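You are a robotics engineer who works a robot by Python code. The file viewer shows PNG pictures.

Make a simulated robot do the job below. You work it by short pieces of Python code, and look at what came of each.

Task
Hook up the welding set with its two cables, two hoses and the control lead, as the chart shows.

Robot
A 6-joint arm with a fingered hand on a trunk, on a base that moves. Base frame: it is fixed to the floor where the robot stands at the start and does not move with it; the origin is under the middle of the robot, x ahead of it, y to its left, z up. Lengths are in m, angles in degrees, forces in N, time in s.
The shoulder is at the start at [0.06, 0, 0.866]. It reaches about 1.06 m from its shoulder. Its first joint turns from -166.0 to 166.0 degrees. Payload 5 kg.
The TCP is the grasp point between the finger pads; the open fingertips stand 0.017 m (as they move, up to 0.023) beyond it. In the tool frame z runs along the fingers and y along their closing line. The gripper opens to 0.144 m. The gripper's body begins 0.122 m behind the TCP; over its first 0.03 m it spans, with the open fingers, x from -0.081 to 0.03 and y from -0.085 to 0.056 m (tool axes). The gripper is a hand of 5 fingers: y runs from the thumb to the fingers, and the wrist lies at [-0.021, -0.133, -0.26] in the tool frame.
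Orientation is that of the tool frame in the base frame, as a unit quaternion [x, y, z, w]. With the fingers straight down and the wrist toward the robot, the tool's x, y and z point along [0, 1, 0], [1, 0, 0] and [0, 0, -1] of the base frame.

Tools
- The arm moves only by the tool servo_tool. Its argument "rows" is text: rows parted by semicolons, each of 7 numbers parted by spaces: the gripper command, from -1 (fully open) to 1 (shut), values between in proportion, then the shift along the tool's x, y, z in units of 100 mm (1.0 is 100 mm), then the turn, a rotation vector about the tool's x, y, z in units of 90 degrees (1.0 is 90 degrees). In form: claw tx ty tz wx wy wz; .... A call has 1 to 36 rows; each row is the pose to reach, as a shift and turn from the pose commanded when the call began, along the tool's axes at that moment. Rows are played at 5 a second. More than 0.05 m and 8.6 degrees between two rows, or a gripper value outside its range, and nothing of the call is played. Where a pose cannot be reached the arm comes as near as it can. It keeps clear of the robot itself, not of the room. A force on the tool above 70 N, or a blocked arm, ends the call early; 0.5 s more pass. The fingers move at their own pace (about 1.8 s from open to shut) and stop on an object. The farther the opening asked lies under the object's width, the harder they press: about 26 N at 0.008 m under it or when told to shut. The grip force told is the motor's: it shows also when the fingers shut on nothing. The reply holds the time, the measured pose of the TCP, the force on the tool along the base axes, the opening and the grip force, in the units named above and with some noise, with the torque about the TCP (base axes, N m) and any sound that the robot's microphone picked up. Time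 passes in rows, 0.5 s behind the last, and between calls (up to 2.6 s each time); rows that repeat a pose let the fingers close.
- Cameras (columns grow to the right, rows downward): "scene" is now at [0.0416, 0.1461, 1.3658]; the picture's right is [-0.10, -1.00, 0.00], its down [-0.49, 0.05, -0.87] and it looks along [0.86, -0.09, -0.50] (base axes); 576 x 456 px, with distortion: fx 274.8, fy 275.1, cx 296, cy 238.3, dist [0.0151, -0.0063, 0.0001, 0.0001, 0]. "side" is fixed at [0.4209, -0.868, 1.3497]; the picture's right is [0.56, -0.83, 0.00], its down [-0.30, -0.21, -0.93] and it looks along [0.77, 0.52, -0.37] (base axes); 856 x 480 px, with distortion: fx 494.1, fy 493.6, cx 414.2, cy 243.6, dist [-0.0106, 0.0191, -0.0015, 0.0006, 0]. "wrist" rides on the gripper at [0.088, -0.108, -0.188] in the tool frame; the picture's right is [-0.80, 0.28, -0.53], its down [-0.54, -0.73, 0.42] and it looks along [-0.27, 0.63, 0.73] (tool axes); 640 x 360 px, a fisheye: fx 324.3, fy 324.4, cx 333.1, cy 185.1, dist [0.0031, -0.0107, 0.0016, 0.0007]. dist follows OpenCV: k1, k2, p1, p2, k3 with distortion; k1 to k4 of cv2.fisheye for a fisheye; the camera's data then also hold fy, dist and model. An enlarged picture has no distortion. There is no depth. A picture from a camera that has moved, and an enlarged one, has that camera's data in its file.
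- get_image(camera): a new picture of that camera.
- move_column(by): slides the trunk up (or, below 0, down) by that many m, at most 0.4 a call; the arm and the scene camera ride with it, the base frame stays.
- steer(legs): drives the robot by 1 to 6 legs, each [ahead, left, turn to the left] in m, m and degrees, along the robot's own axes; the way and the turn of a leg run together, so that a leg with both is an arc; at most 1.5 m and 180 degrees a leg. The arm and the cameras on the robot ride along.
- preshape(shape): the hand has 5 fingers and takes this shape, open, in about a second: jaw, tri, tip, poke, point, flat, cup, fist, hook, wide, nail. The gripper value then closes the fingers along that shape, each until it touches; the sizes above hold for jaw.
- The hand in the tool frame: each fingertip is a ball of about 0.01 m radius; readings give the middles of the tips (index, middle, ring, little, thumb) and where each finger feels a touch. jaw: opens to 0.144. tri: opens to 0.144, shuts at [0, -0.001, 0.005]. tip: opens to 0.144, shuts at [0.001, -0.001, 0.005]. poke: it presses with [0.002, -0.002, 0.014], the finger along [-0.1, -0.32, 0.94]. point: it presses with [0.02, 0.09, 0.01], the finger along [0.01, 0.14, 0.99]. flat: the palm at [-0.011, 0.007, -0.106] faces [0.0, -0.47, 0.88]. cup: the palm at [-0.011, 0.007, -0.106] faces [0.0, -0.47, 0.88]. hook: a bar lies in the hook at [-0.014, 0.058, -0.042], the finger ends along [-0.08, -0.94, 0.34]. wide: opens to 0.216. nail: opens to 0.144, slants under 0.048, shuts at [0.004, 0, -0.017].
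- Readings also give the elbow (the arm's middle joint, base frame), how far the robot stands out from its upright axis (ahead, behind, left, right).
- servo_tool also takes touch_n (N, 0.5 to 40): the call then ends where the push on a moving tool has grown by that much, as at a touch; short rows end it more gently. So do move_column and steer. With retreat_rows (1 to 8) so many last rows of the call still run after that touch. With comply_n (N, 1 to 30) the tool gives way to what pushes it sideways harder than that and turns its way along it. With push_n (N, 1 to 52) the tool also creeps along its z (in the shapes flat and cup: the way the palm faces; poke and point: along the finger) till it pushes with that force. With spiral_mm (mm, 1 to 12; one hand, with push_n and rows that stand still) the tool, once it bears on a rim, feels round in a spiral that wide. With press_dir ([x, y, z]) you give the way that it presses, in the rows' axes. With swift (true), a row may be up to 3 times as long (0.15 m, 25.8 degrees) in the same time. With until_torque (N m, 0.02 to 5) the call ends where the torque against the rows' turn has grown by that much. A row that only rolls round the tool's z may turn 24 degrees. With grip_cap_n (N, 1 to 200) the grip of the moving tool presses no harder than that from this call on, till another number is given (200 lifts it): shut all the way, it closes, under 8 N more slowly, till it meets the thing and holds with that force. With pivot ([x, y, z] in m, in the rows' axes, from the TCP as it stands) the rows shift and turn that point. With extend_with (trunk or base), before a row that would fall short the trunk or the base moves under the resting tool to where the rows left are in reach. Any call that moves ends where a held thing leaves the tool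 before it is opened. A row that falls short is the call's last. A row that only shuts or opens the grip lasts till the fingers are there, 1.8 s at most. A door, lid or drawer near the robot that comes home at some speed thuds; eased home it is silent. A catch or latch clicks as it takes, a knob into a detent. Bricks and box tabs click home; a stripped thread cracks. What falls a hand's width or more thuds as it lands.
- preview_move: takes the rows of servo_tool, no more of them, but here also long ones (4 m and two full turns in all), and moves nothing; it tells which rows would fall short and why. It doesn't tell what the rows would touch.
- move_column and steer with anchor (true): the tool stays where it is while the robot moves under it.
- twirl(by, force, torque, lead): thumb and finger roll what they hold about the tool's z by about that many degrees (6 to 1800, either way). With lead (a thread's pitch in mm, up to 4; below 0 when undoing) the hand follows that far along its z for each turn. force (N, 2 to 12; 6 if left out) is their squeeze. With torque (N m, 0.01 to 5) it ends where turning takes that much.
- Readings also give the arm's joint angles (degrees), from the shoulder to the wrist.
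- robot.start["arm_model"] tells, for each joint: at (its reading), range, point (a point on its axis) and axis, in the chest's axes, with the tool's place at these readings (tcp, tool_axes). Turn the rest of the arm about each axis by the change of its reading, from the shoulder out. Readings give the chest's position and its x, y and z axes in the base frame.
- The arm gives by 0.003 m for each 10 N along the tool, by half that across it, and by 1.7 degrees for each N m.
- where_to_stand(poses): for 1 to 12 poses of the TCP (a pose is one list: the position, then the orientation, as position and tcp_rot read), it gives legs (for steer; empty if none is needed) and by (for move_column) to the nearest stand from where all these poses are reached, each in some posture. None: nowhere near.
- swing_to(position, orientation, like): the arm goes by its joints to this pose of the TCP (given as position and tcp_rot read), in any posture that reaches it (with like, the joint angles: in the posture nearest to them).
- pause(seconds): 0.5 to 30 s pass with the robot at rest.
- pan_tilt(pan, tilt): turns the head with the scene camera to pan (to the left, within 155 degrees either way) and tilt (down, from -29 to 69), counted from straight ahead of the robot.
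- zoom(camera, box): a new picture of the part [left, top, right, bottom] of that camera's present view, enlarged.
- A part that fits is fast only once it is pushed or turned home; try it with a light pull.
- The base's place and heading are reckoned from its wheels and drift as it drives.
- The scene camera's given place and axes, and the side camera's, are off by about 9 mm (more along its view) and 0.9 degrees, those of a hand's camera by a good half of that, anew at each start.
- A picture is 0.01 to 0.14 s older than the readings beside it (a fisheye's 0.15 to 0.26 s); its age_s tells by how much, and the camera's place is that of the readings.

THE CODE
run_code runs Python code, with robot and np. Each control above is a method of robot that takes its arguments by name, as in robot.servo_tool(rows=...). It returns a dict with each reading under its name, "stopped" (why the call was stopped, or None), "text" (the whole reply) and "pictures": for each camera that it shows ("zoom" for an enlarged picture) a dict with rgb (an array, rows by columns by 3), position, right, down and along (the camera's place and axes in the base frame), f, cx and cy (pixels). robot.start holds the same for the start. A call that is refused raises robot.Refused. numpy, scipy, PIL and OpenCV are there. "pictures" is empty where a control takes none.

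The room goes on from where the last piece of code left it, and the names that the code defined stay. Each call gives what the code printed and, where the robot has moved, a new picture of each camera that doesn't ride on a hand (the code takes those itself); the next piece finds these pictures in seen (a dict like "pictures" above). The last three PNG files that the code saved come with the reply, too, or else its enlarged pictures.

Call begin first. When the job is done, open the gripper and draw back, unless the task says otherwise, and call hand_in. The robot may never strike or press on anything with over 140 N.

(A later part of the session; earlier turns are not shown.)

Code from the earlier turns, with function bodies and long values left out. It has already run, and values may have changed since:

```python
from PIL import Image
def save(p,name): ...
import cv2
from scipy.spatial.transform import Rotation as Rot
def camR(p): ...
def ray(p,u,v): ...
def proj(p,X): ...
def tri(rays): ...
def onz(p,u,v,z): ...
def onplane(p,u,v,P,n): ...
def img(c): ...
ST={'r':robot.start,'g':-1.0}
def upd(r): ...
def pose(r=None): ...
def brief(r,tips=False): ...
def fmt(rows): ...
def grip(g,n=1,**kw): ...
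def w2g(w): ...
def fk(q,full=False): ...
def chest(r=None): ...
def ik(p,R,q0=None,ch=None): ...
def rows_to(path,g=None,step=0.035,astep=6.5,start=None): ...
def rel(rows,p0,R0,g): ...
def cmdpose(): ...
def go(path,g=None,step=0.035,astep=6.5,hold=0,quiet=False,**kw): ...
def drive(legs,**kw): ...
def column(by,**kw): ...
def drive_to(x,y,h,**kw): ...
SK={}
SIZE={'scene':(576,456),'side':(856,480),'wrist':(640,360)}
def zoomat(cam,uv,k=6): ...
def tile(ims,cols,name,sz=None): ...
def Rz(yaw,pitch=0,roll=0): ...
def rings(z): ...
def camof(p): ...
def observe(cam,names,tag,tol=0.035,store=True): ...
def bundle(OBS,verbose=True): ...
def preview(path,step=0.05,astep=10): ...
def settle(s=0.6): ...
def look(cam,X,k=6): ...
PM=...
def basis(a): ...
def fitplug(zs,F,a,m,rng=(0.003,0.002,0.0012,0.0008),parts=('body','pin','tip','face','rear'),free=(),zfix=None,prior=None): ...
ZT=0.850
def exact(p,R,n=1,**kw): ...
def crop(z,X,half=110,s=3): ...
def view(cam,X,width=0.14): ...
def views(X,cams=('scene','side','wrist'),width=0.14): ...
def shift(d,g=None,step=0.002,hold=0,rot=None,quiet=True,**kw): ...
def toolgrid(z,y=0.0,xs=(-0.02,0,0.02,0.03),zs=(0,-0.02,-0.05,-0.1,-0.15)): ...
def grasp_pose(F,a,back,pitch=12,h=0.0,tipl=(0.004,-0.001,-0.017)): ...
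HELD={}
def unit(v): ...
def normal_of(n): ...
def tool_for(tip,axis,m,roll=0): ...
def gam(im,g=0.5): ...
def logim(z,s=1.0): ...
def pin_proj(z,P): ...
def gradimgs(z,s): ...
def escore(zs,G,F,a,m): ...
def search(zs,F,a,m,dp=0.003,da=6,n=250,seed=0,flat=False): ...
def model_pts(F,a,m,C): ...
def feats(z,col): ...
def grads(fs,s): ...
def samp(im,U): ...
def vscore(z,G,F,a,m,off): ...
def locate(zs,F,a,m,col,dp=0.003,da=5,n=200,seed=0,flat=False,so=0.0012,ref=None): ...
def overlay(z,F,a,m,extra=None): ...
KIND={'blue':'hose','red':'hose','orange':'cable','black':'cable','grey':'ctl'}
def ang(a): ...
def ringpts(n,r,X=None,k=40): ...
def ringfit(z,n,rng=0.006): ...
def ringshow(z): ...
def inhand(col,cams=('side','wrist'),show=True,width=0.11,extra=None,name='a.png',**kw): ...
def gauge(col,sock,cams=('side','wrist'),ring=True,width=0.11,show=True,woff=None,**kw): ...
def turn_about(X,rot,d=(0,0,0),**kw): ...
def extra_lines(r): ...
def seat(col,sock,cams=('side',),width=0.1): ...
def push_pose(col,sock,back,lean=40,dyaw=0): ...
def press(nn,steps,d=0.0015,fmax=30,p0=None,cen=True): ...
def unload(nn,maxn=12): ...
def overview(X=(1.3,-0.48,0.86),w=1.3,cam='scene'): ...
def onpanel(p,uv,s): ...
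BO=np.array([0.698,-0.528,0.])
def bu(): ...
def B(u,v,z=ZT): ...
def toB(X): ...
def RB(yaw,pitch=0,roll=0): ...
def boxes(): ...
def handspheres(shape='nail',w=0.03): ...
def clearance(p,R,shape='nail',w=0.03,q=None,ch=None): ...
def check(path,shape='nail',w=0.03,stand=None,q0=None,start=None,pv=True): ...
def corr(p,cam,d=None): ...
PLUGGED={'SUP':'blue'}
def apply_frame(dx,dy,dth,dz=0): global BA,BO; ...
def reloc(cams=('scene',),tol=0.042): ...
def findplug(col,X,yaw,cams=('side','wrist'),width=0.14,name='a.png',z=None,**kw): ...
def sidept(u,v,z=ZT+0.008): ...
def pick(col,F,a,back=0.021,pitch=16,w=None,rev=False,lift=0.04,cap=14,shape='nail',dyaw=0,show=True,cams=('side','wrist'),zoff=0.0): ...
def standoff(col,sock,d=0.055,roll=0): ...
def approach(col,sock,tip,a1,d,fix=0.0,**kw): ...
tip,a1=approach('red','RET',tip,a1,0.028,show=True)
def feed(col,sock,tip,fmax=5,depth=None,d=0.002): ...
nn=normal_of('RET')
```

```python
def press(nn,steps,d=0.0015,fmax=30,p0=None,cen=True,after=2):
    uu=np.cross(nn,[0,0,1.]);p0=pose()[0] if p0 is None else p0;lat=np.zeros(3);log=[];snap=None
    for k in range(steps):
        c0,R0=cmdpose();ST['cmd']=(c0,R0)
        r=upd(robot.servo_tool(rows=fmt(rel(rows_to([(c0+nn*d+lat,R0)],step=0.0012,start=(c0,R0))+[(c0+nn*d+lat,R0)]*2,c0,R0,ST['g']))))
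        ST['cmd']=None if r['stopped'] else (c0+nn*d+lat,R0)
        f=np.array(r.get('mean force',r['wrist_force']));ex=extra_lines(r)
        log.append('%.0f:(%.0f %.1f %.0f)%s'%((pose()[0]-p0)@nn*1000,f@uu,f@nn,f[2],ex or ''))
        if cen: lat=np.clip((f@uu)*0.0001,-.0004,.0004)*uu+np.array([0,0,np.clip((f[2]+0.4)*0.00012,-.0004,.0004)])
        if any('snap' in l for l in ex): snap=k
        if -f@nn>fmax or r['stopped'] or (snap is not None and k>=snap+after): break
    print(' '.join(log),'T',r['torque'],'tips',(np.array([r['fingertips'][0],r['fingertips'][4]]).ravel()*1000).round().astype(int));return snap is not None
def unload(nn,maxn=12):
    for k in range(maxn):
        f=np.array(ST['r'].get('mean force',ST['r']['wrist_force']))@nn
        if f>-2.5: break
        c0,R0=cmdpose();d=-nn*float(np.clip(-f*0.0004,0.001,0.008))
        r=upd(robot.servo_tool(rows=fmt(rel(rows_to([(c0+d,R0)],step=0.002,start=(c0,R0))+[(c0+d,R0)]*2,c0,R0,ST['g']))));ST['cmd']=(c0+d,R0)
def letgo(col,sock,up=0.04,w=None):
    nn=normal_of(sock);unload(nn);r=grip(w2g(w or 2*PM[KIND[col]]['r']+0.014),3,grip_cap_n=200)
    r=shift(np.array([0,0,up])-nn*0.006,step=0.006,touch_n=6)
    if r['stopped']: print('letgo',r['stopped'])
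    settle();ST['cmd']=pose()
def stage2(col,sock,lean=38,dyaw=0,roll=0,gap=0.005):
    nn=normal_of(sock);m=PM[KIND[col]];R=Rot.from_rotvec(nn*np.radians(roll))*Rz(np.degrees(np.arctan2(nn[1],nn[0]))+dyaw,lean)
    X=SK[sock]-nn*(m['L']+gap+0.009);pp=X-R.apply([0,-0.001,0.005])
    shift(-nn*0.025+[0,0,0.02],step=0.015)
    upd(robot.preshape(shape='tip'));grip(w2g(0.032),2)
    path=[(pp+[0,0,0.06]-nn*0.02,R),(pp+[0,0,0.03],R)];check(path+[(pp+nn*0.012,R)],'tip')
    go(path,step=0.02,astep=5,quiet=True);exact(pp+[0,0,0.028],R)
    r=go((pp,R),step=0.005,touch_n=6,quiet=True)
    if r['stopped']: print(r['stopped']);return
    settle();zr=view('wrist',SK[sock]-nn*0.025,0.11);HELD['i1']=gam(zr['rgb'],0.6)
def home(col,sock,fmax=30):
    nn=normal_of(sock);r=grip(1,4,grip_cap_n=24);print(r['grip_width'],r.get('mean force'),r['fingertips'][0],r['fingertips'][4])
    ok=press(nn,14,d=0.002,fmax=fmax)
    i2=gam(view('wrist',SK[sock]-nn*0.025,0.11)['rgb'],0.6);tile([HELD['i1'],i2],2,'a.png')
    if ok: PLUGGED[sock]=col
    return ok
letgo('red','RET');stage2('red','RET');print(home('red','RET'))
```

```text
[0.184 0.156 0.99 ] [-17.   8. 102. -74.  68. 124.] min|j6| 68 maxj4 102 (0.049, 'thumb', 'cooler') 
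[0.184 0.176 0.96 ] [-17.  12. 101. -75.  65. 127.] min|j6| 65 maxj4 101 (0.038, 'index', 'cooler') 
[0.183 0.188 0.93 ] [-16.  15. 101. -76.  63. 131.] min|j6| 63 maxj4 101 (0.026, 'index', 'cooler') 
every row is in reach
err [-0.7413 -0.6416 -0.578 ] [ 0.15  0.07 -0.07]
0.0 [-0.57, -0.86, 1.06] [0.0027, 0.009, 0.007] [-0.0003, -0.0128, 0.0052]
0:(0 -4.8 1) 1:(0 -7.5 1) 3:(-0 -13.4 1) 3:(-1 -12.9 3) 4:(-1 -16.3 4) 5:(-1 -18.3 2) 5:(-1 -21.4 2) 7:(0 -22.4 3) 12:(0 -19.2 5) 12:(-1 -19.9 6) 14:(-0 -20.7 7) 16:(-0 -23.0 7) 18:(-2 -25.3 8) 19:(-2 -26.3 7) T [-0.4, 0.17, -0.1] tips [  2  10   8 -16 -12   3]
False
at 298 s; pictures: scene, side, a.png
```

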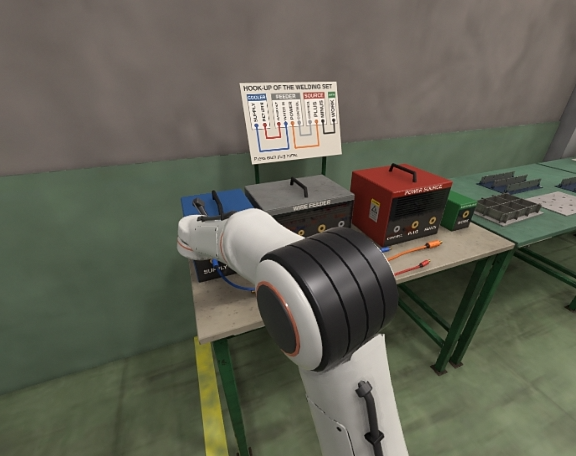

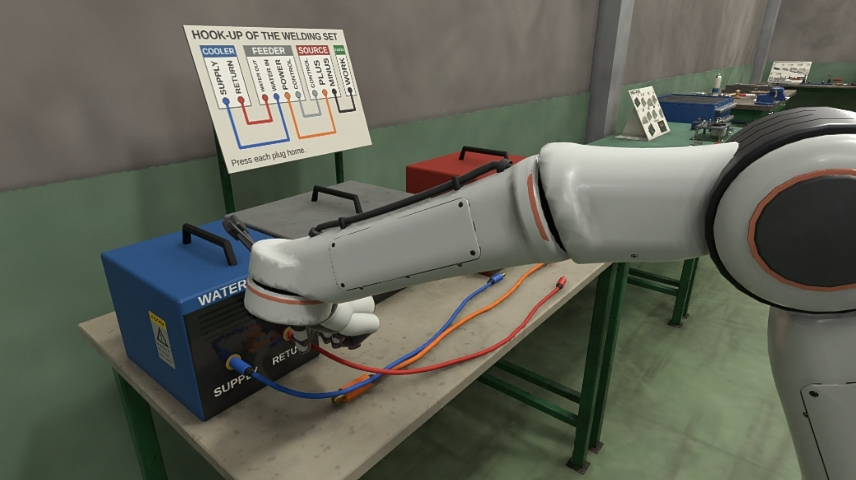

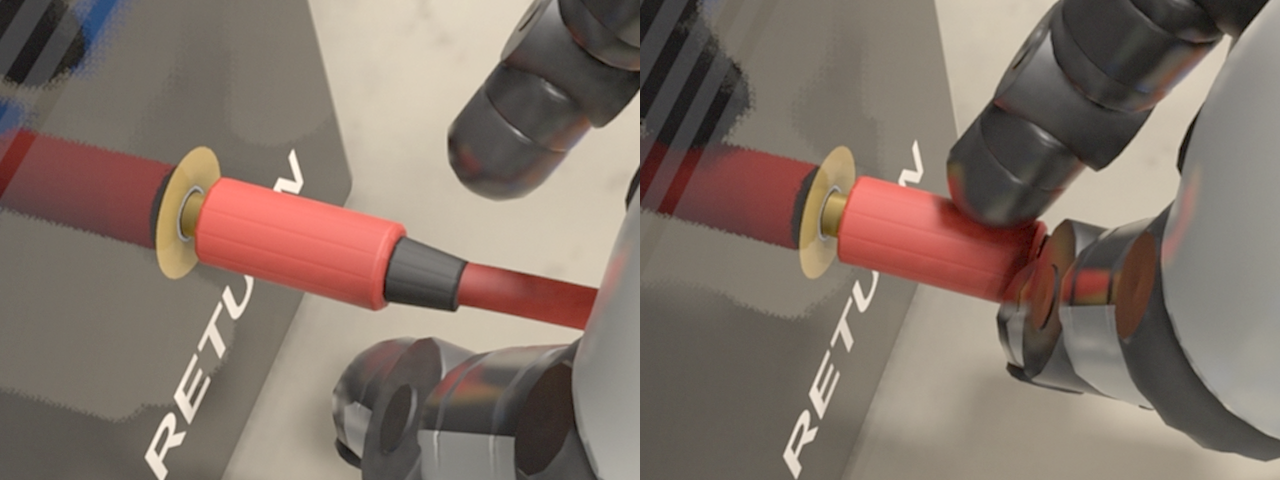

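```python
unload(nn);r=grip(w2g(0.032),3,grip_cap_n=200);brief(r,True)
r=shift(-nn*0.012+[0,0,0.02],step=0.005);settle(1);ST['cmd']=pose()
def inplug(col,sock,cams=('side','wrist'),gap=0.005,name='a.png',width=0.11):
    m=PM[KIND[col]];nn=normal_of(sock);uu=np.cross(nn,[0,0,1.])
    zr=view('wrist',SK[sock],0.08);off,sc=ringfit(zr,sock,0.004);zs=views(SK[sock]-nn*0.025,cams,width)
    for z in zs:
        if z['cam']=='wrist': z['position']=z['position']-off
    F1,a1,q=locate(zs,SK[sock]-nn*gap,nn,m,col,dp=0.0012,da=3,so=0.0005)
    f=lambda X:(np.array([(X-SK[sock])@uu,(X-SK[sock])@nn,(X-SK[sock])[2]])*1000).round(1)
    print('ring',(off*1000).round(1),sc,'face',f(F1),'rear',f(F1-a1*m['L']),q)
    if name: tile([overlay(z,F1,a1,m) for z in zs]+[ringshow(zr)],2,name)
    return F1,a1,off
F1,a1,off=inplug('red','RET')
```

```text
position: [0.9006, -0.3691, 0.9396] | tcp_rot: [0.701, 0.635, 0.241, -0.219] | wrist_force: [0.1, 0.0, -0.3] | torque: [0.02, 0.0, -0.02] | grip_width: 0.0327 | grasp_force: 0.1 | joint angles: [-16.4, 14.2, 0.0, 100.8, -75.8, 63.3, 130.2] | stopped: None
    mean force: [-0.29, -0.83, 0.98]
    fingertips: [[0.0001, 0.0258, 0.0067], [-0.0125, -0.0052, -0.0673], [-0.0353, -0.009, -0.0779], [-0.0512, -0.012, -0.0885], [0.0006, -0.0278, 0.0041]]
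    joints allow a turn about the tool's z of: [130.0, -70.0]
ring [-0.2 -1.5 -0.7] 0.35 face [ 0.3 -4.  -0.5] rear [  1.2 -37.9  -2.8] (array([0.15, 0.35]), array([ 0.3, -0. ]))
at 306 s; pictures: scene, side, a.png
```

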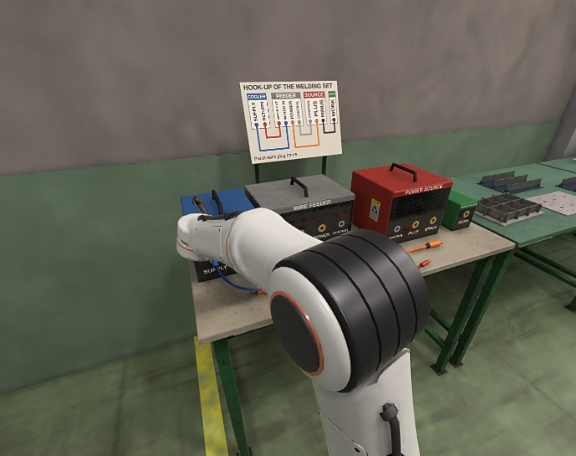

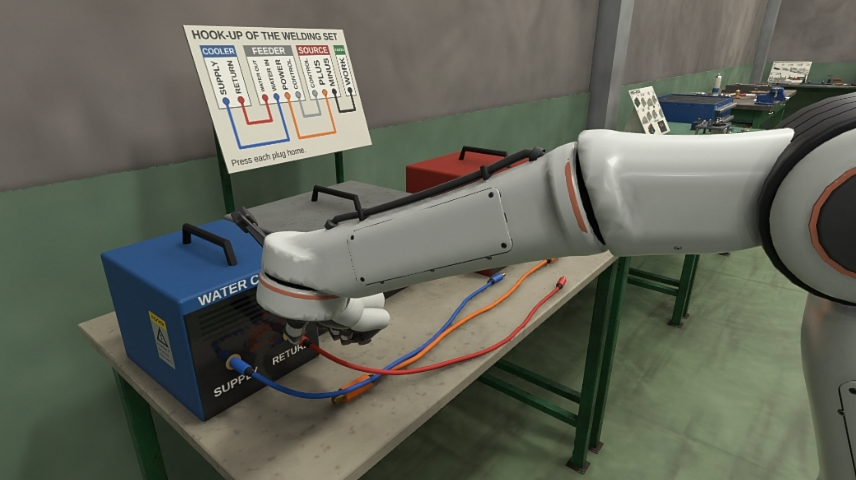

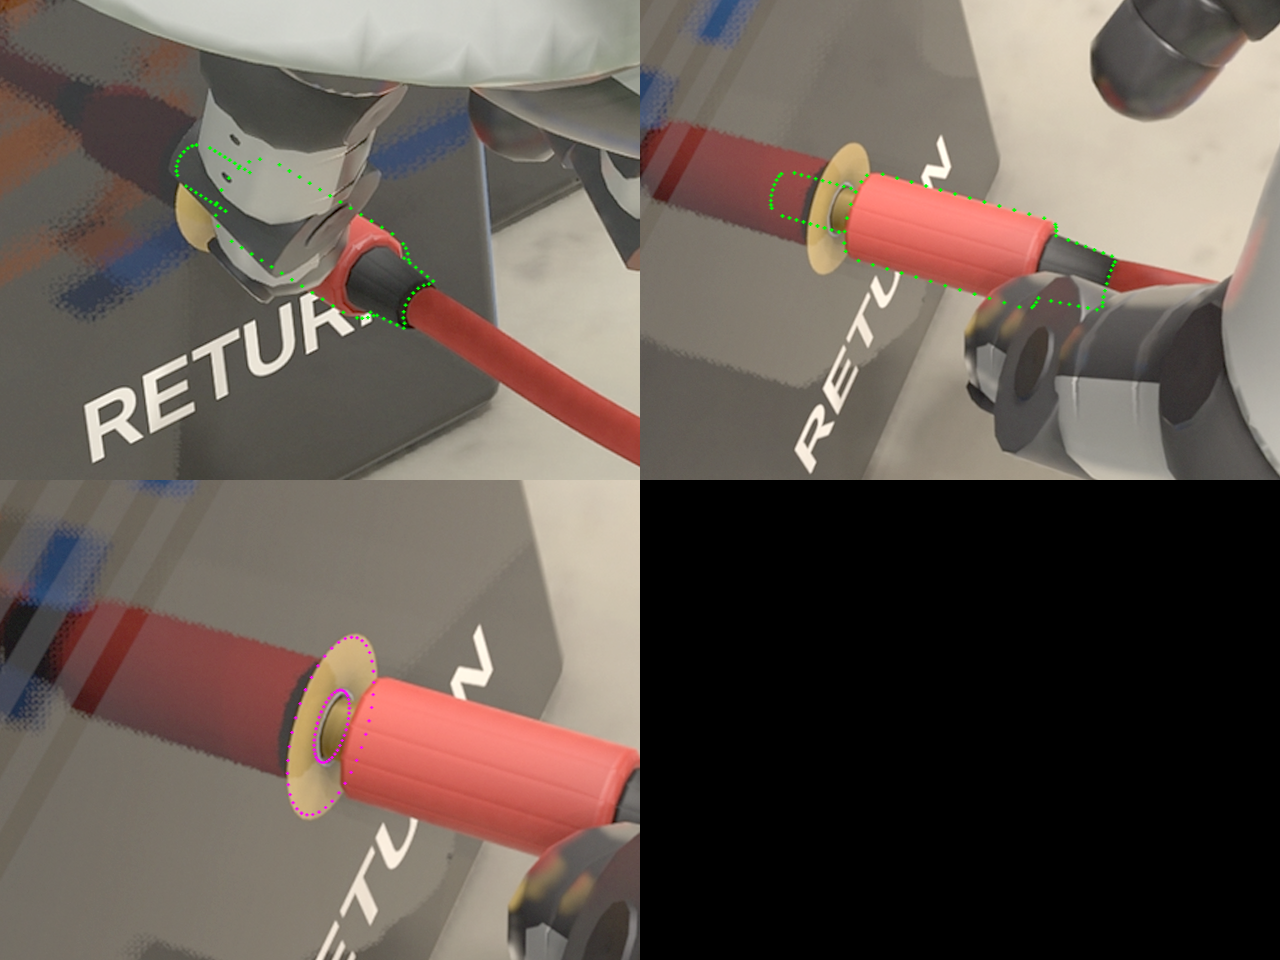

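```python
def repinch(col,sock,F1,a1,off=np.zeros(3),back=0.009,dz=-0.0005):
    m=PM[KIND[col]];R=cmdpose()[1];X=F1-a1*(m['L']+back)+[0,0,dz];pp=X-R.apply([0.001,-0.0015,0.0055])
    exact(pp+[0,0,0.015],R);r=go((pp,R),step=0.005,touch_n=6,quiet=True)
    if r['stopped']: print(r['stopped'])
    r=settle();print('at',((pose()[0]-pp)*1000).round(1));HELD['i1']=gam(view('wrist',SK[sock]-normal_of(sock)*0.025,0.11)['rgb'],0.6)
    nn=normal_of(sock);d=SK[sock]-X;return d-nn*(d@nn)
def home(col,sock,lat=np.zeros(3),fmax=32,cap=26,steps=14):
    nn=normal_of(sock);r=grip(1,4,grip_cap_n=cap);print(r['grip_width'],r.get('mean force'),r['fingertips'][0],r['fingertips'][4])
    if np.linalg.norm(lat)>1e-4: r=shift(lat,step=0.001,hold=2);print('levelled',r.get('mean force'))
    HELD['i1']=gam(view('wrist',SK[sock]-nn*0.025,0.11)['rgb'],0.6)
    ok=press(nn,steps,d=0.002,fmax=fmax,cen=False)
    i2=gam(view('wrist',SK[sock]-nn*0.025,0.11)['rgb'],0.6);tile([HELD['i1'],i2],2,'a.png')
    if ok: PLUGGED[sock]=col
    return ok
lat=repinch('red','RET',F1,a1);print(lat)
print(home('red','RET',lat*0.5,steps=10))
```

```text
err [-1.7745  1.2591  0.6325] [-0.08 -0.07 -0.03]
at [-2.   0.8  1.2]
[-0.0014  0.0001  0.0039]
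0.0 [-0.98, -0.56, 1.28] [0.0025, 0.0106, 0.0077] [-0.0007, -0.0127, 0.0047]
levelled [-0.87, -1.65, 0.38]
1:(-1 -6.5 -1) 2:(-1 -7.1 0) 2:(-1 -10.1 1) 2:(-0 -13.4 2) 4:(-1 -16.8 3) 5:(0 -19.6 3) 5:(-1 -21.4 4) 10:(-1 -17.8 6) 10:(-1 -19.9 6) 13:(-2 -21.8 8) T [-0.24, 0.12, -0.07] tips [  2  10   7 -12 -13   4]
False
at 326 s; pictures: scene, side, a.png
```

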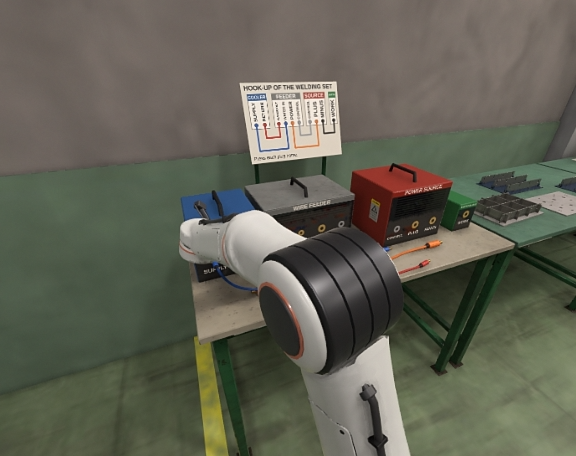

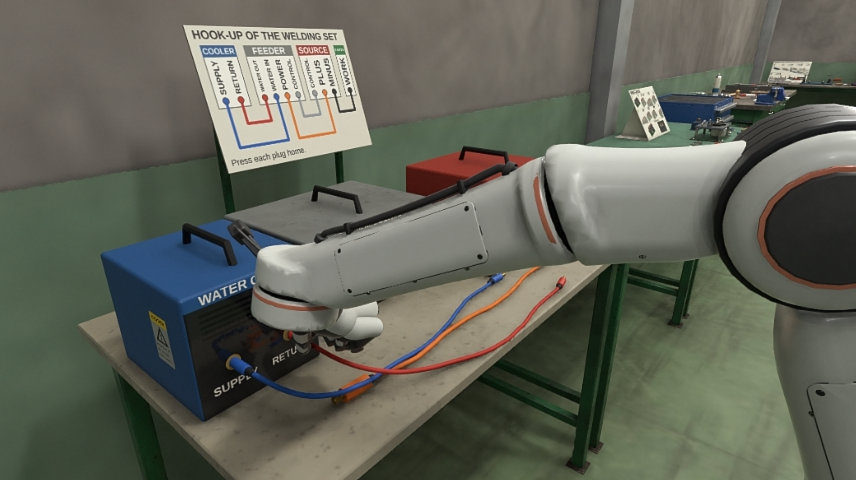

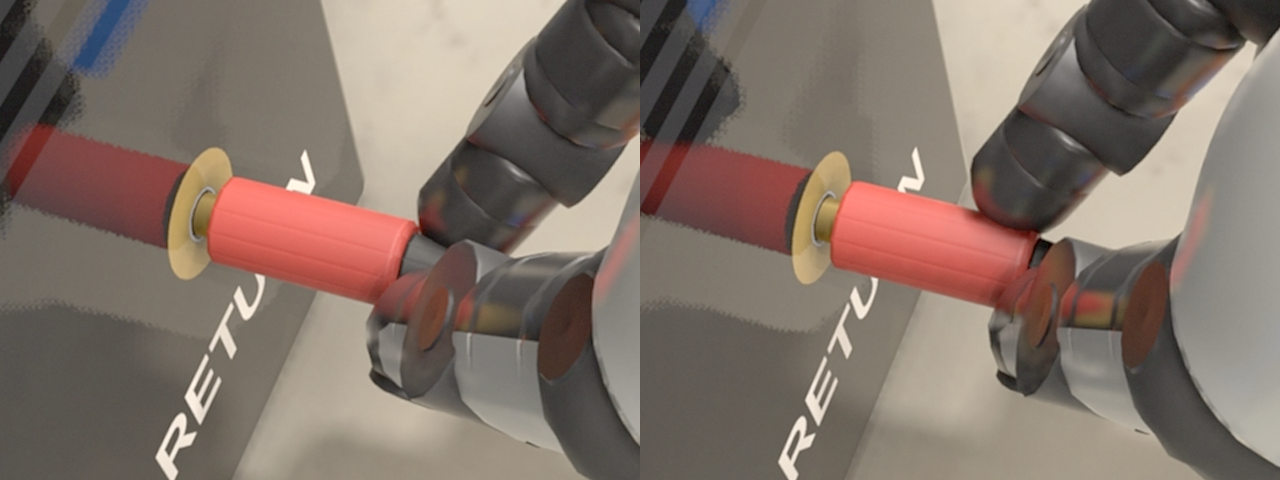

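```python
unload(nn);r=grip(w2g(0.032),3,grip_cap_n=200)
r=shift(-nn*0.012+[0,0,0.035],step=0.006);settle(1);ST['cmd']=pose()
def s2pose(col,sock,lean,dyaw=0,roll=0,gap=0.005):
    nn=normal_of(sock);m=PM[KIND[col]];R=Rot.from_rotvec(nn*np.radians(roll))*Rz(np.degrees(np.arctan2(nn[1],nn[0]))+dyaw,lean)
    X=SK[sock]-nn*(m['L']+gap+0.009);return X-R.apply([0,-0.001,0.005]),R
for lean,roll in[(62,0),(62,20),(70,0)]:
    pp,R=s2pose('red','RET',lean,roll=roll);print(lean,roll,R.apply([0,0,1]),R.apply([0,1,0]));check([(pp+[0,0,0.04],R),(pp+nn*0.015,R)],'tip')
```

```text
62 0 [ 0.0904  0.8783 -0.4695] [ 0.9947 -0.1024 -0.    ]
[0.184 0.175 0.969] [ -19.    8.  117. -103.   58.  172.] min|j6| 57 maxj4 117 (0.038, 'index', 'cooler') IK ERR 0.009
[0.183 0.19  0.929] [ -18.   13.  114. -103.   58.  172.] min|j6| 58 maxj4 115 (0.023, 'index', 'cooler') IK ERR 0.023
would fall short: row 4 (row 4: joint 6 at its end (1 is at the shoulder); short by 0.034 m and 2.0 degrees; another posture of the arm reaches the last pose; with extend_with the robot looks for a place from which the rows are in reach)
62 20 [-0.0693  0.8947 -0.4412] [ 0.9348 -0.0962 -0.342 ]
[0.184 0.175 0.968] [-13.   3. 116. -80.  40. 172.] min|j6| 40 maxj4 116 (0.038, 'index', 'cooler') IK ERR 0.007
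[0.184 0.19  0.928] [-12.   8. 114. -80.  39. 172.] min|j6| 39 maxj4 115 (0.023, 'index', 'cooler') IK ERR 0.022
would fall short: row 5 (row 5: joint 6 at its end (1 is at the shoulder); short by 0.045 m and 1.0 degrees; another posture of the arm reaches the last pose; with extend_with the robot looks for a place from which the rows are in reach)
70 0 [ 0.0962  0.9348 -0.342 ] [ 0.9947 -0.1024  0.    ]
[0.184 0.174 0.968] [ -20.    8.  115. -104.   62.  172.] min|j6| 57 maxj4 117 (0.038, 'index', 'cooler') IK ERR 0.046
[0.183 0.189 0.928] [ -20.   14.  112. -104.   62.  172.] min|j6| 62 maxj4 114 (0.023, 'index', 'cooler') IK ERR 0.060
would fall short: row 4, 5 (row 4: joint 6 at its end (1 is at the shoulder); short by 0.002 m and 10.0 degrees; another posture of the arm reaches the last pose; with extend_with the robot looks for a place from which the rows are in reach)
at 336 s; pictures: scene, side
```

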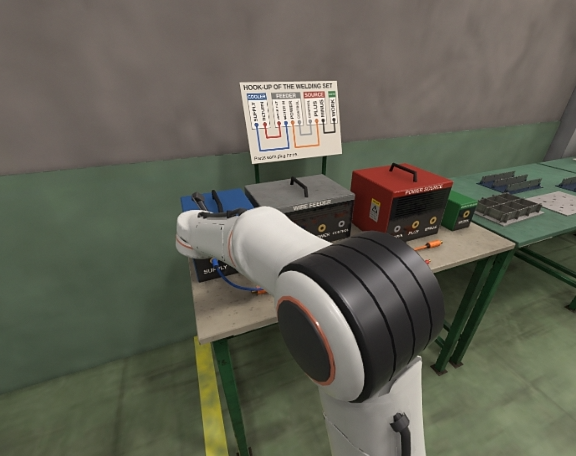

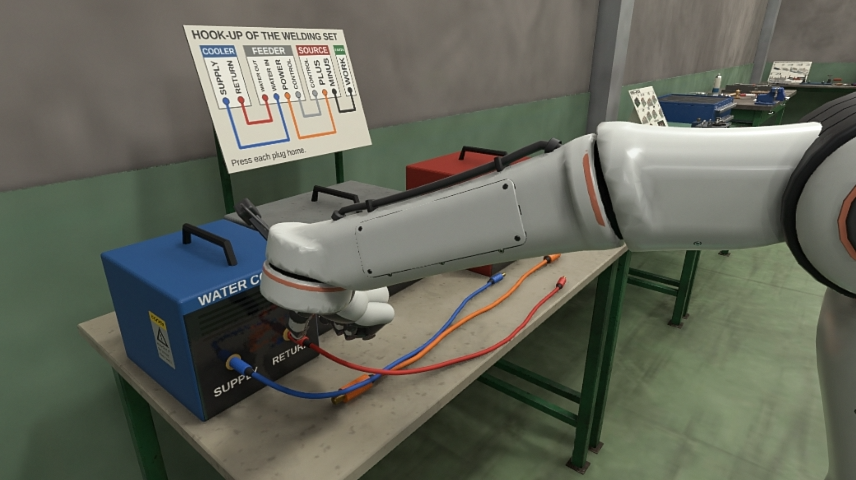

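```python
c,_=chest();st=ST['r']['robot x, y, heading']
for zc in(0.82,0.76,0.70):
    for sock in('RET','WIN'):
        pp,R=s2pose('red',sock,62);print(zc,sock,end=' ');check([(pp+nn*0.015,R)],'tip',stand=(c[0],c[1],st[2],zc),start=(pp+[0,0,0.04],R))
    pi,Ri=standoff('red','WIN',-0.012);print(zc,'ins',end=' ');check([(pi,Ri)],stand=(c[0],c[1],st[2],zc),start=(pi,Ri))
print(ST['r']['trunk travel left (down, up)'])
```

```text
0.82 RET [0.183 0.19  0.929] [-18.   5. 110. -97.  58. 161.] min|j6| 58 maxj4 110 (0.023, 'index', 'cooler') 
0.82 WIN [0.405 0.244 0.928] [  9.  12. 101. -95.  29. 163.] min|j6| 29 maxj4 101 (0.023, 'index', 'feeder') 
0.82 ins [0.405 0.257 0.917] [  5.  57.  12. -75. 116.  40.] min|j6| 116 maxj4 12 (0.009, 'thumb base', 'feeder') IK ERR 0.007
0.76 RET [0.183 0.19  0.929] [-18.   2. 104. -91.  60. 150.] min|j6| 60 maxj4 104 (0.023, 'index', 'cooler') 
0.76 WIN [0.405 0.244 0.928] [  9.  10.  96. -79.  31. 144.] min|j6| 31 maxj4 96 (0.023, 'index', 'feeder') 
0.76 ins [0.405 0.257 0.917] [  5.  53.  12. -76. 117.  38.] min|j6| 117 maxj4 12 (0.009, 'thumb base', 'feeder') IK ERR 0.028
0.7 RET [0.183 0.19  0.929] [-18.   1.  97. -86.  63. 139.] min|j6| 63 maxj4 97 (0.023, 'index', 'cooler') 
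0.7 WIN [0.405 0.244 0.928] [  9.   9.  88. -66.  35. 128.] min|j6| 35 maxj4 88 (0.023, 'index', 'feeder') 
0.7 ins [0.405 0.257 0.917] [  5.  49.  12. -76. 117.  36.] min|j6| 117 maxj4 12 (0.009, 'thumb base', 'feeder') IK ERR 0.051
[-0.345, 0.245]
at 336 s; pictures: none, as the robot has not moved
```

```python
shift([0,0,0.02]-nn*0.02,step=0.01)
column(-0.155,anchor=True);settle();ST['cmd']=pose()
pp,R=s2pose('red','RET',62);path=[(pp+[0,0,0.04],R)];check(path+[(pp+nn*0.015,R)],'tip');go(path,step=0.02,astep=4,quiet=True)
lat=repinch('red','RET',F1,a1,dz=-0.001);brief(ST['r'],True)
tile([HELD['i1'],img('wrist')['rgb']]+[gam(view('side',SK['RET']-nn*0.08,0.35)['rgb'],0.7)],2,'a.png')
```

```text
[0.8001, -1.1027, 0.7803] None
[0.184 0.175 0.969] [-18.  -0. 104. -90.  62. 147.] min|j6| 62 maxj4 104 (0.038, 'index', 'cooler') 
[0.183 0.19  0.929] [-18.   3. 106. -93.  59. 154.] min|j6| 59 maxj4 106 (0.023, 'index', 'cooler') 
every row is in reach
err [-0.9351 -1.591   1.7506] [-0.23  0.17 -0.12]
at [-0.3 -0.7  2.5]
position: [0.9018, -0.3801, 0.9263] | tcp_rot: [0.637, 0.574, 0.38, -0.346] | wrist_force: [-0.1, -0.1, -0.5] | torque: [0.01, 0.05, -0.01] | grip_width: 0.0336 | grasp_force: 0.0 | joint angles: [-18.1, 0.6, 0.0, 109.5, -93.1, 59.2, 154.8] | stopped: None
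    mean force: [-0.37, -0.26, 0.24]
    fingertips: [[-0.0003, 0.0261, 0.0063], [-0.0118, -0.0048, -0.0664], [-0.0353, -0.0105, -0.0781], [-0.0516, -0.0108, -0.0884], [0.0005, -0.0268, 0.0038]]
at 346 s; pictures: scene, side, a.png
```

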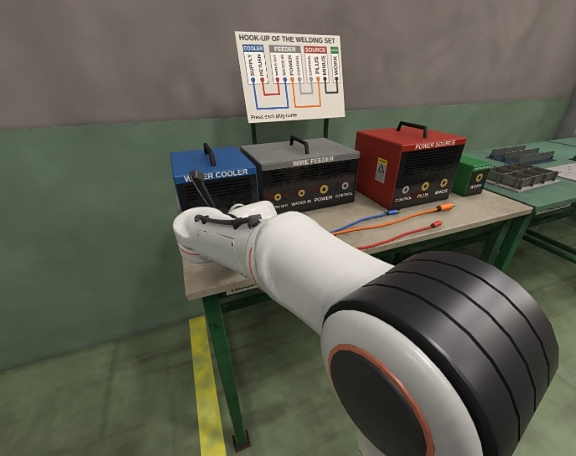

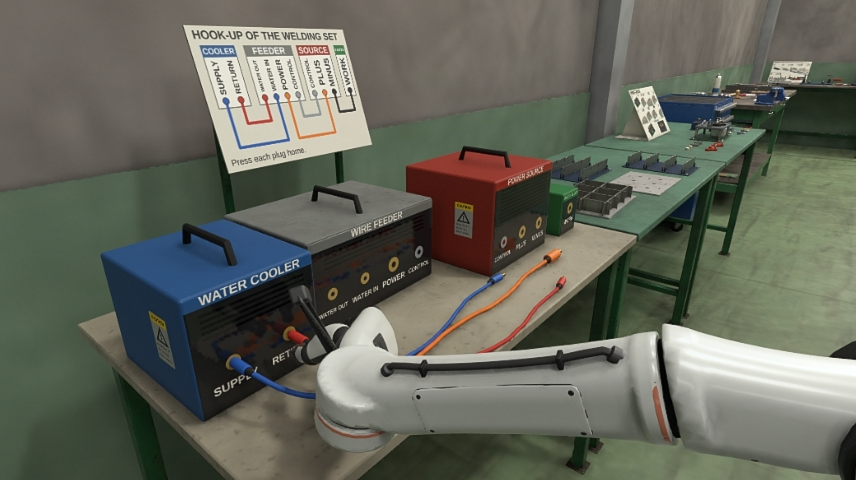

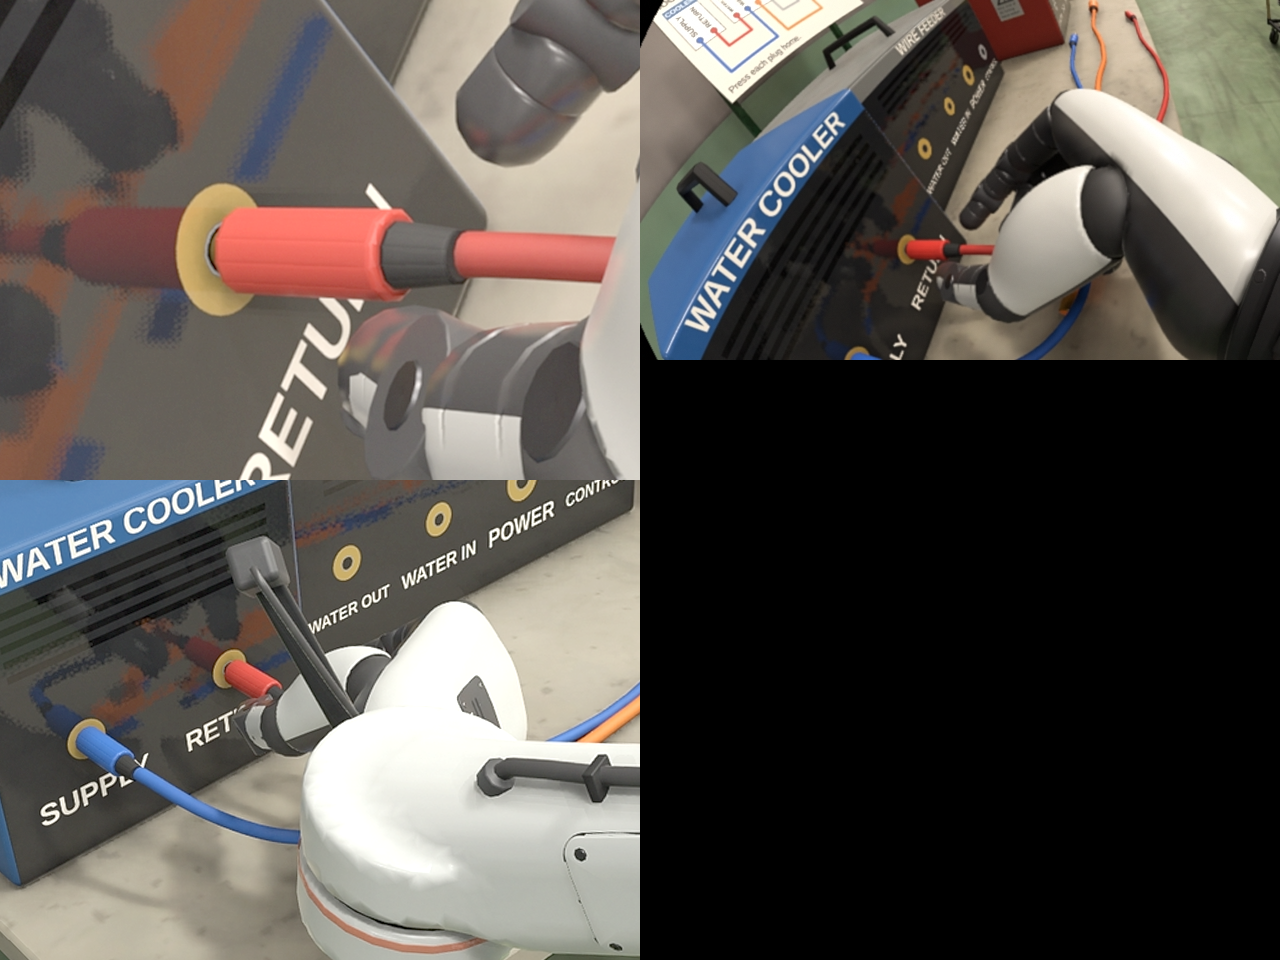

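```python
shift([0,0,-0.002]);print(home('red','RET',np.array([0,0,0.001]),steps=12,fmax=36))
```

```text
0.0002 [-0.14, -1.55, 0.4] [0.0024, 0.008, 0.0059] [-0.0006, -0.016, 0.0061]
levelled [-0.13, -3.39, 0.46]
0:(1 -6.7 -1) 1:(0 -10.5 -1) 2:(-0 -15.9 -0) 2:(0 -18.7 -1) 6:(0 -16.2 -0)['heard: snap'] 6:(-0 -21.0 0) 5:(0 -26.3 -0)['stops so far: 1, the hardest at 119 N', 'stopped in row 4: the force on the tool passed its limit at 119 N (the readings are from after the stop); the commanded pose is now the measured one'] T [0.06, 0.12, 0.22] tips [  2   8   7   1 -16   5]
True
at 357 s; hardest force stop 119 N; pictures: scene, side, a.png
```

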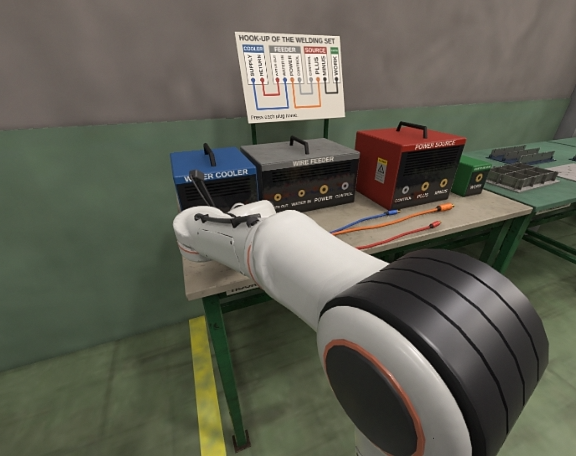

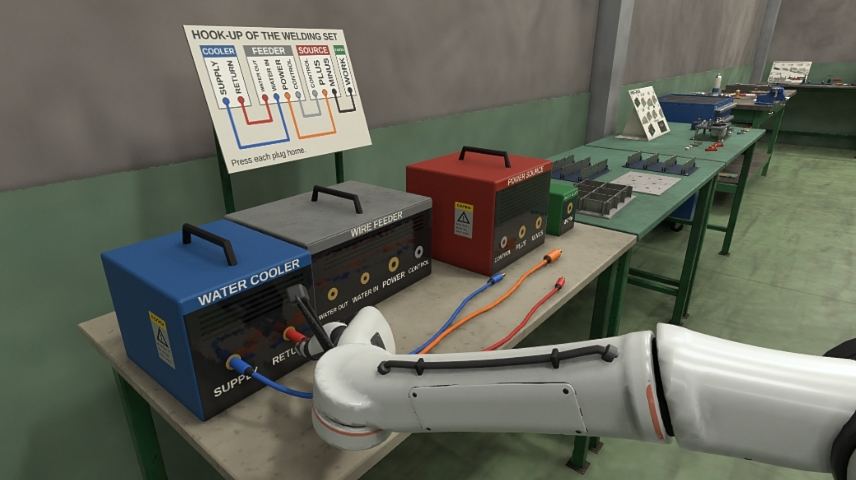

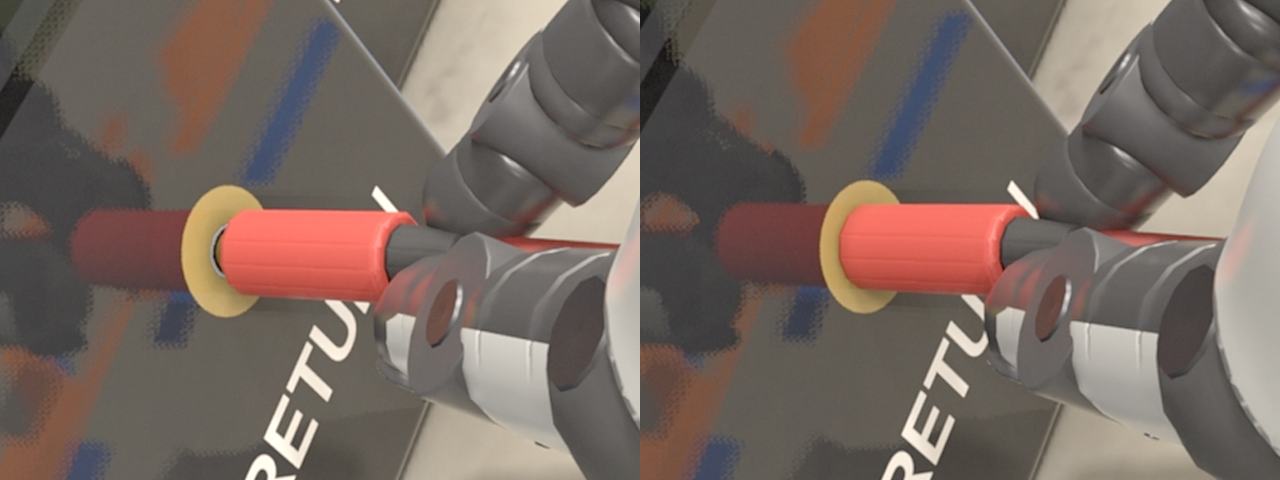

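```python
r=settle();brief(r,True);ST['cmd']=pose()
unload(nn);r=grip(w2g(0.034),3,grip_cap_n=200);brief(r,True)
r=shift(-nn*0.01+[0,0,0.05],step=0.008);settle();ST['cmd']=pose();i1=gam(view('wrist',SK['RET']-nn*0.02,0.1)['rgb'],0.6)
shift(-nn*0.02+[0,0,0.04],step=0.015)
column(0.155,anchor=True);settle();ST['cmd']=pose()
path=[(B(0.25,0.10,1.08),RB(110,20)),(B(0.55,0.10,1.08),RB(180,0))];check(path,'tip');go(path,quiet=True);settle(1)
for s in('WOUT','WIN','POW'): print(s,ringfit(view('side',SK[s],0.1),s))
zz=view('side',SK['RET']-[0.05,0.02,0],0.22)
tile([i1,overlay(zz,SK['RET'],nn,PM['hose'],[SK['SUP']]),img('wrist')['rgb']],2,'a.png')
press.__defaults__=(0.0015,30,None,False,0)
```

```text
position: [0.9023, -0.3769, 0.9243] | tcp_rot: [0.637, 0.576, 0.379, -0.345] | wrist_force: [-2.3, -9.6, 2.4] | torque: [0.02, 0.01, 0.06] | grip_width: 0.0002 | grasp_force: 18.5 | joint angles: [-17.9, 1.3, 0.0, 108.7, -92.7, 58.9, 154.5] | stopped: None
    mean force: [-3.11, -9.49, 1.76]
    fingertips: [[0.0015, 0.0082, 0.0068], [-0.0127, -0.004, -0.0773], [-0.0351, -0.0084, -0.0884], [-0.0521, -0.0103, -0.0959], [0.0001, -0.0164, 0.0058]]
    stops so far: 1, the hardest at 119 N
position: [0.9034, -0.3771, 0.9233] | tcp_rot: [0.637, 0.575, 0.38, -0.345] | wrist_force: [0.0, -0.4, -1.0] | torque: [-0.02, -0.03, 0.02] | grip_width: 0.0382 | grasp_force: 0.0 | joint angles: [-17.8, 1.1, 0.0, 109.0, -92.9, 59.0, 154.6] | stopped: None
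    mean force: [-0.89, 0.16, 0.31]
    fingertips: [[0.0001, 0.0276, 0.0049], [-0.0114, -0.005, -0.0671], [-0.036, -0.0103, -0.0792], [-0.0507, -0.0122, -0.0887], [-0.0001, -0.0291, 0.0035]]
    joints allow a turn about the tool's z of: [160.0, -60.0]
    stops so far: 1, the hardest at 119 N
[0.8015, -1.101, 0.9365] None
[0.25 0.1  1.08] [ -5.  -1.  92. -54.  73.  68.] min|j6| 54 maxj4 117 (0.076, 'index', 'cooler') 
[0.55 0.1  1.08] [ 38.  30.  49.  -1.  86. -67.] min|j6| 56 maxj4 93 (0.108, 'curled', 'source') 
every row is in reach
WOUT (array([ 0.0002, -0.0002, -0.0001]), 0.63)
WIN (array([ 0.0002, -0.0004, -0.0002]), 0.62)
POW (array([ 0.0006, -0.0002,  0.0009]), 0.38)
at 374 s; pictures: scene, side, a.png
```

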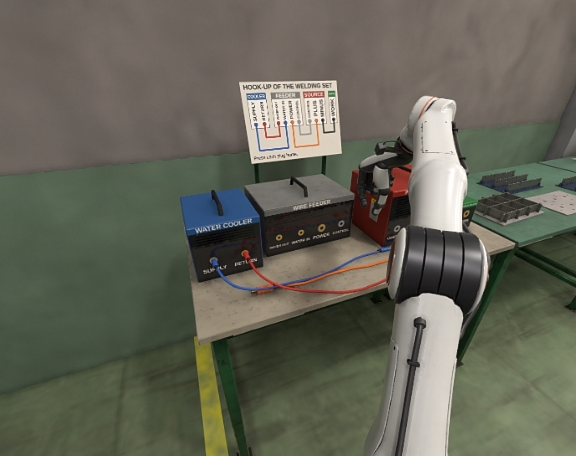

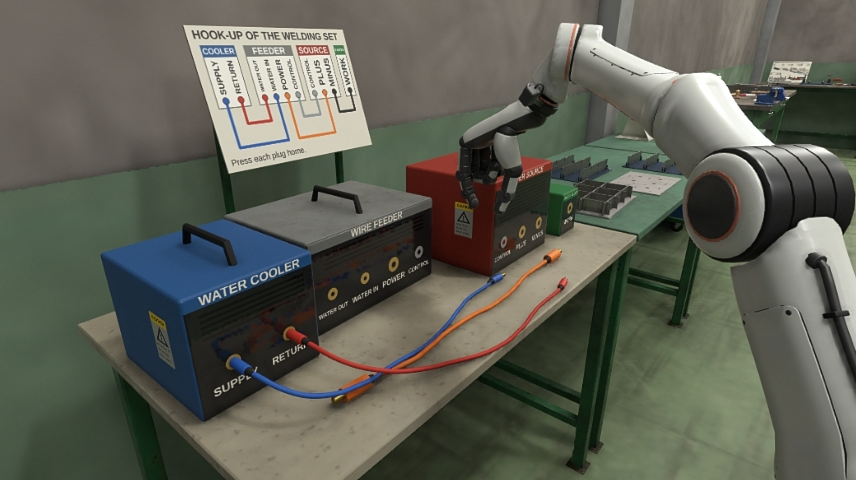

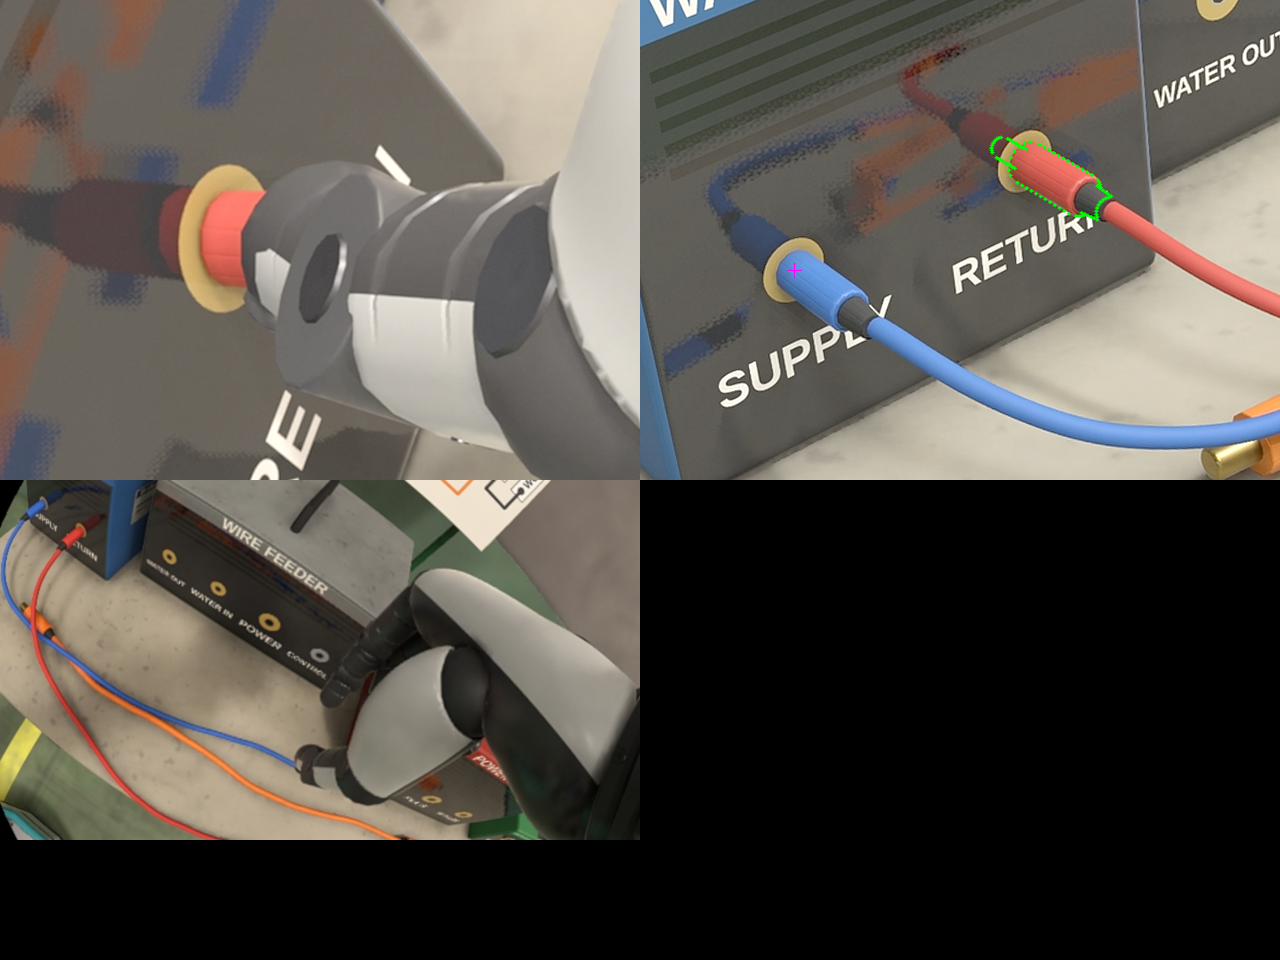

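```python
def topmap(cam='side',u=(-0.05,1.25),v=(-0.15,0.33),ppm=1000,z=ZT+0.006,k=None,pic=None):
    us=np.arange(u[0],u[1],1/ppm);vs=np.arange(v[1],v[0],-1/ppm);UU,VV=np.meshgrid(us,vs);U,V=bu()
    X=BO+UU[...,None]*U+VV[...,None]*V+[0,0,z]
    P=pic or corr(img(cam),cam)
    if cam!='wrist' and pic is None:
        uv=proj(P,X[::40,::40].reshape(-1,3));W,H=SIZE[cam];l,t=np.clip(uv.min(0)-5,0,[W,H]);r_,b=np.clip(uv.max(0)+5,0,[W,H])
        P=corr(robot.zoom(camera=cam,box=[int(l),int(t),int(r_),int(b)])['pictures']['zoom'],cam)
    uv=(proj(P,X.reshape(-1,3)) if 'dist' in P else pin_proj(P,X.reshape(-1,3))).reshape(*UU.shape,2).astype(np.float32)
    im=gam(cv2.remap(np.asarray(P['rgb']),uv[...,0],uv[...,1],cv2.INTER_LINEAR),0.75).copy()
    for a in np.arange(np.ceil(u[0]*10)/10,u[1],0.1):
        x=int((a-u[0])*ppm);cv2.line(im,(x,0),(x,im.shape[0]),(255,255,0),1);cv2.putText(im,'%.1f'%a,(x+2,12),0,0.45,(255,255,0),1)
    for a in np.arange(np.ceil(v[0]*10)/10,v[1],0.1):
        y=int((v[1]-a)*ppm);cv2.line(im,(0,y),(im.shape[1],y),(255,255,0),1);cv2.putText(im,'%.1f'%a,(2,y-2),0,0.45,(255,255,0),1)
    return im
Image.fromarray(topmap('side')).save('a.png')
```

```text
at 374 s; pictures: a.png
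```

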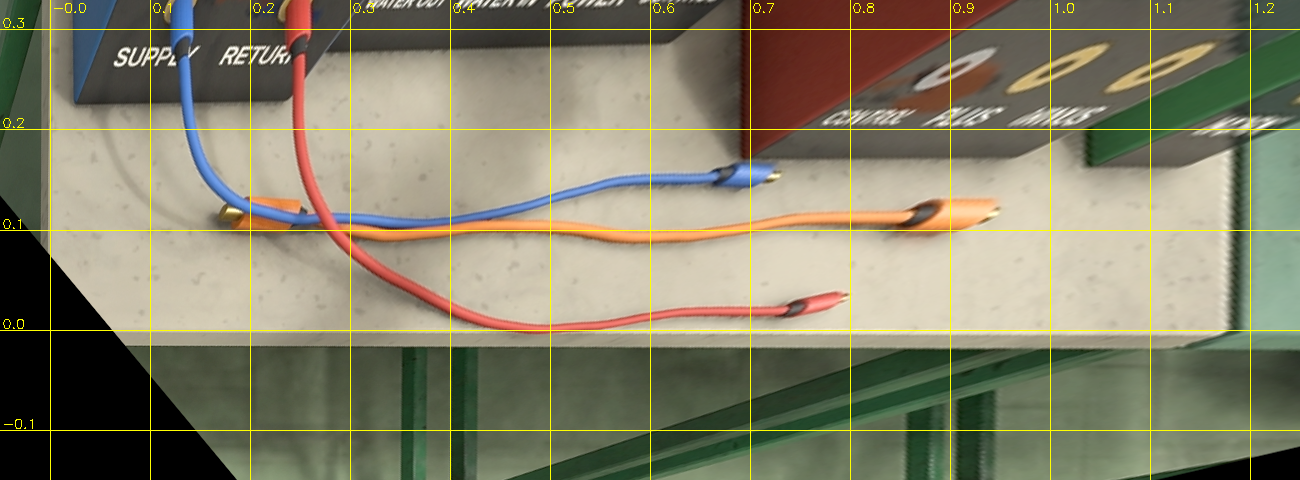

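```python
upd(robot.preshape(shape='nail'));grip(w2g(0.036))
F,a=findplug('red',B(0.765,0.026),15,cams=('side','wrist'))
def gp(F,a,back,pitch,dyaw=0,tipl=(0.004,-0.002,-0.017)):
    ah=unit([a[0],a[1],0]);R=Rz(np.degrees(np.arctan2(a[1],a[0]))+dyaw,pitch);X=np.array(F)-ah*back;X[2]=ZT+0.0125;return X-R.apply(tipl),R
pg,Rg=gp(F,a,0.02,18,18);print(Rg.apply([1,0,0]))
pi,Ri=standoff('red','WOUT')
path=[(B(0.62,0.05,1.08),RB(120,10)),(B(0.72,0.03,1.02),RB(70,18)),(pg+[0,0,0.07],Rg),(pg,Rg),(pg+[0,0,0.1],Rg),(B(0.5,0.12,0.97),RB(70,15)),(pi+[0,0,0.03],Ri),standoff('red','WOUT',-0.012)]
check(path,w=0.036)
```

```text
red [0.7741 0.0274 0.8576] yaw 12.0 pitch -0.1 (array([0.33, 0.  ]), array([-0.1,  0.7]))
[0.8763 0.3696 0.309 ]
[0.62 0.05 1.08] [ 38.  18.  67. -23.  67.   6.] min|j6| 66 maxj4 67 (0.094, 'index', 'source') 
[0.72 0.03 1.02] [ 36.  28.  64. -54.  75.  65.] min|j6| 64 maxj4 69 (0.099, 'index', 'source') 
[0.757 0.022 0.915] [ 34.  55.  34. -77. 112.  82.] min|j6| 80 maxj4 61 (0.036, 'camera', 'source') 
[0.757 0.022 0.845] [ 34.  54.  45. -72. 101.  94.] min|j6| 101 maxj4 45 (0.011, 'camera', 'source') 
[0.757 0.022 0.945] [ 34.  58.  25. -81. 119.  74.] min|j6| 105 maxj4 42 (0.011, 'camera', 'source') 
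[0.5  0.12 0.97] [ 14.  26.  73. -66.  88.  82.] min|j6| 88 maxj4 73 (0.062, 'camera', 'source') 
[0.321 0.188 0.947] [ -2.  30.  69. -65.  90.  76.] min|j6| 88 maxj4 73 (0.035, 'thumb', 'cooler') 
[0.319 0.255 0.917] [ -2.  44.  50. -67.  95.  71.] min|j6| 91 maxj4 64 (-0.004, 'thumb base', 'cooler') 
every row is in reach
at 377 s; pictures: scene, side, a.png
```

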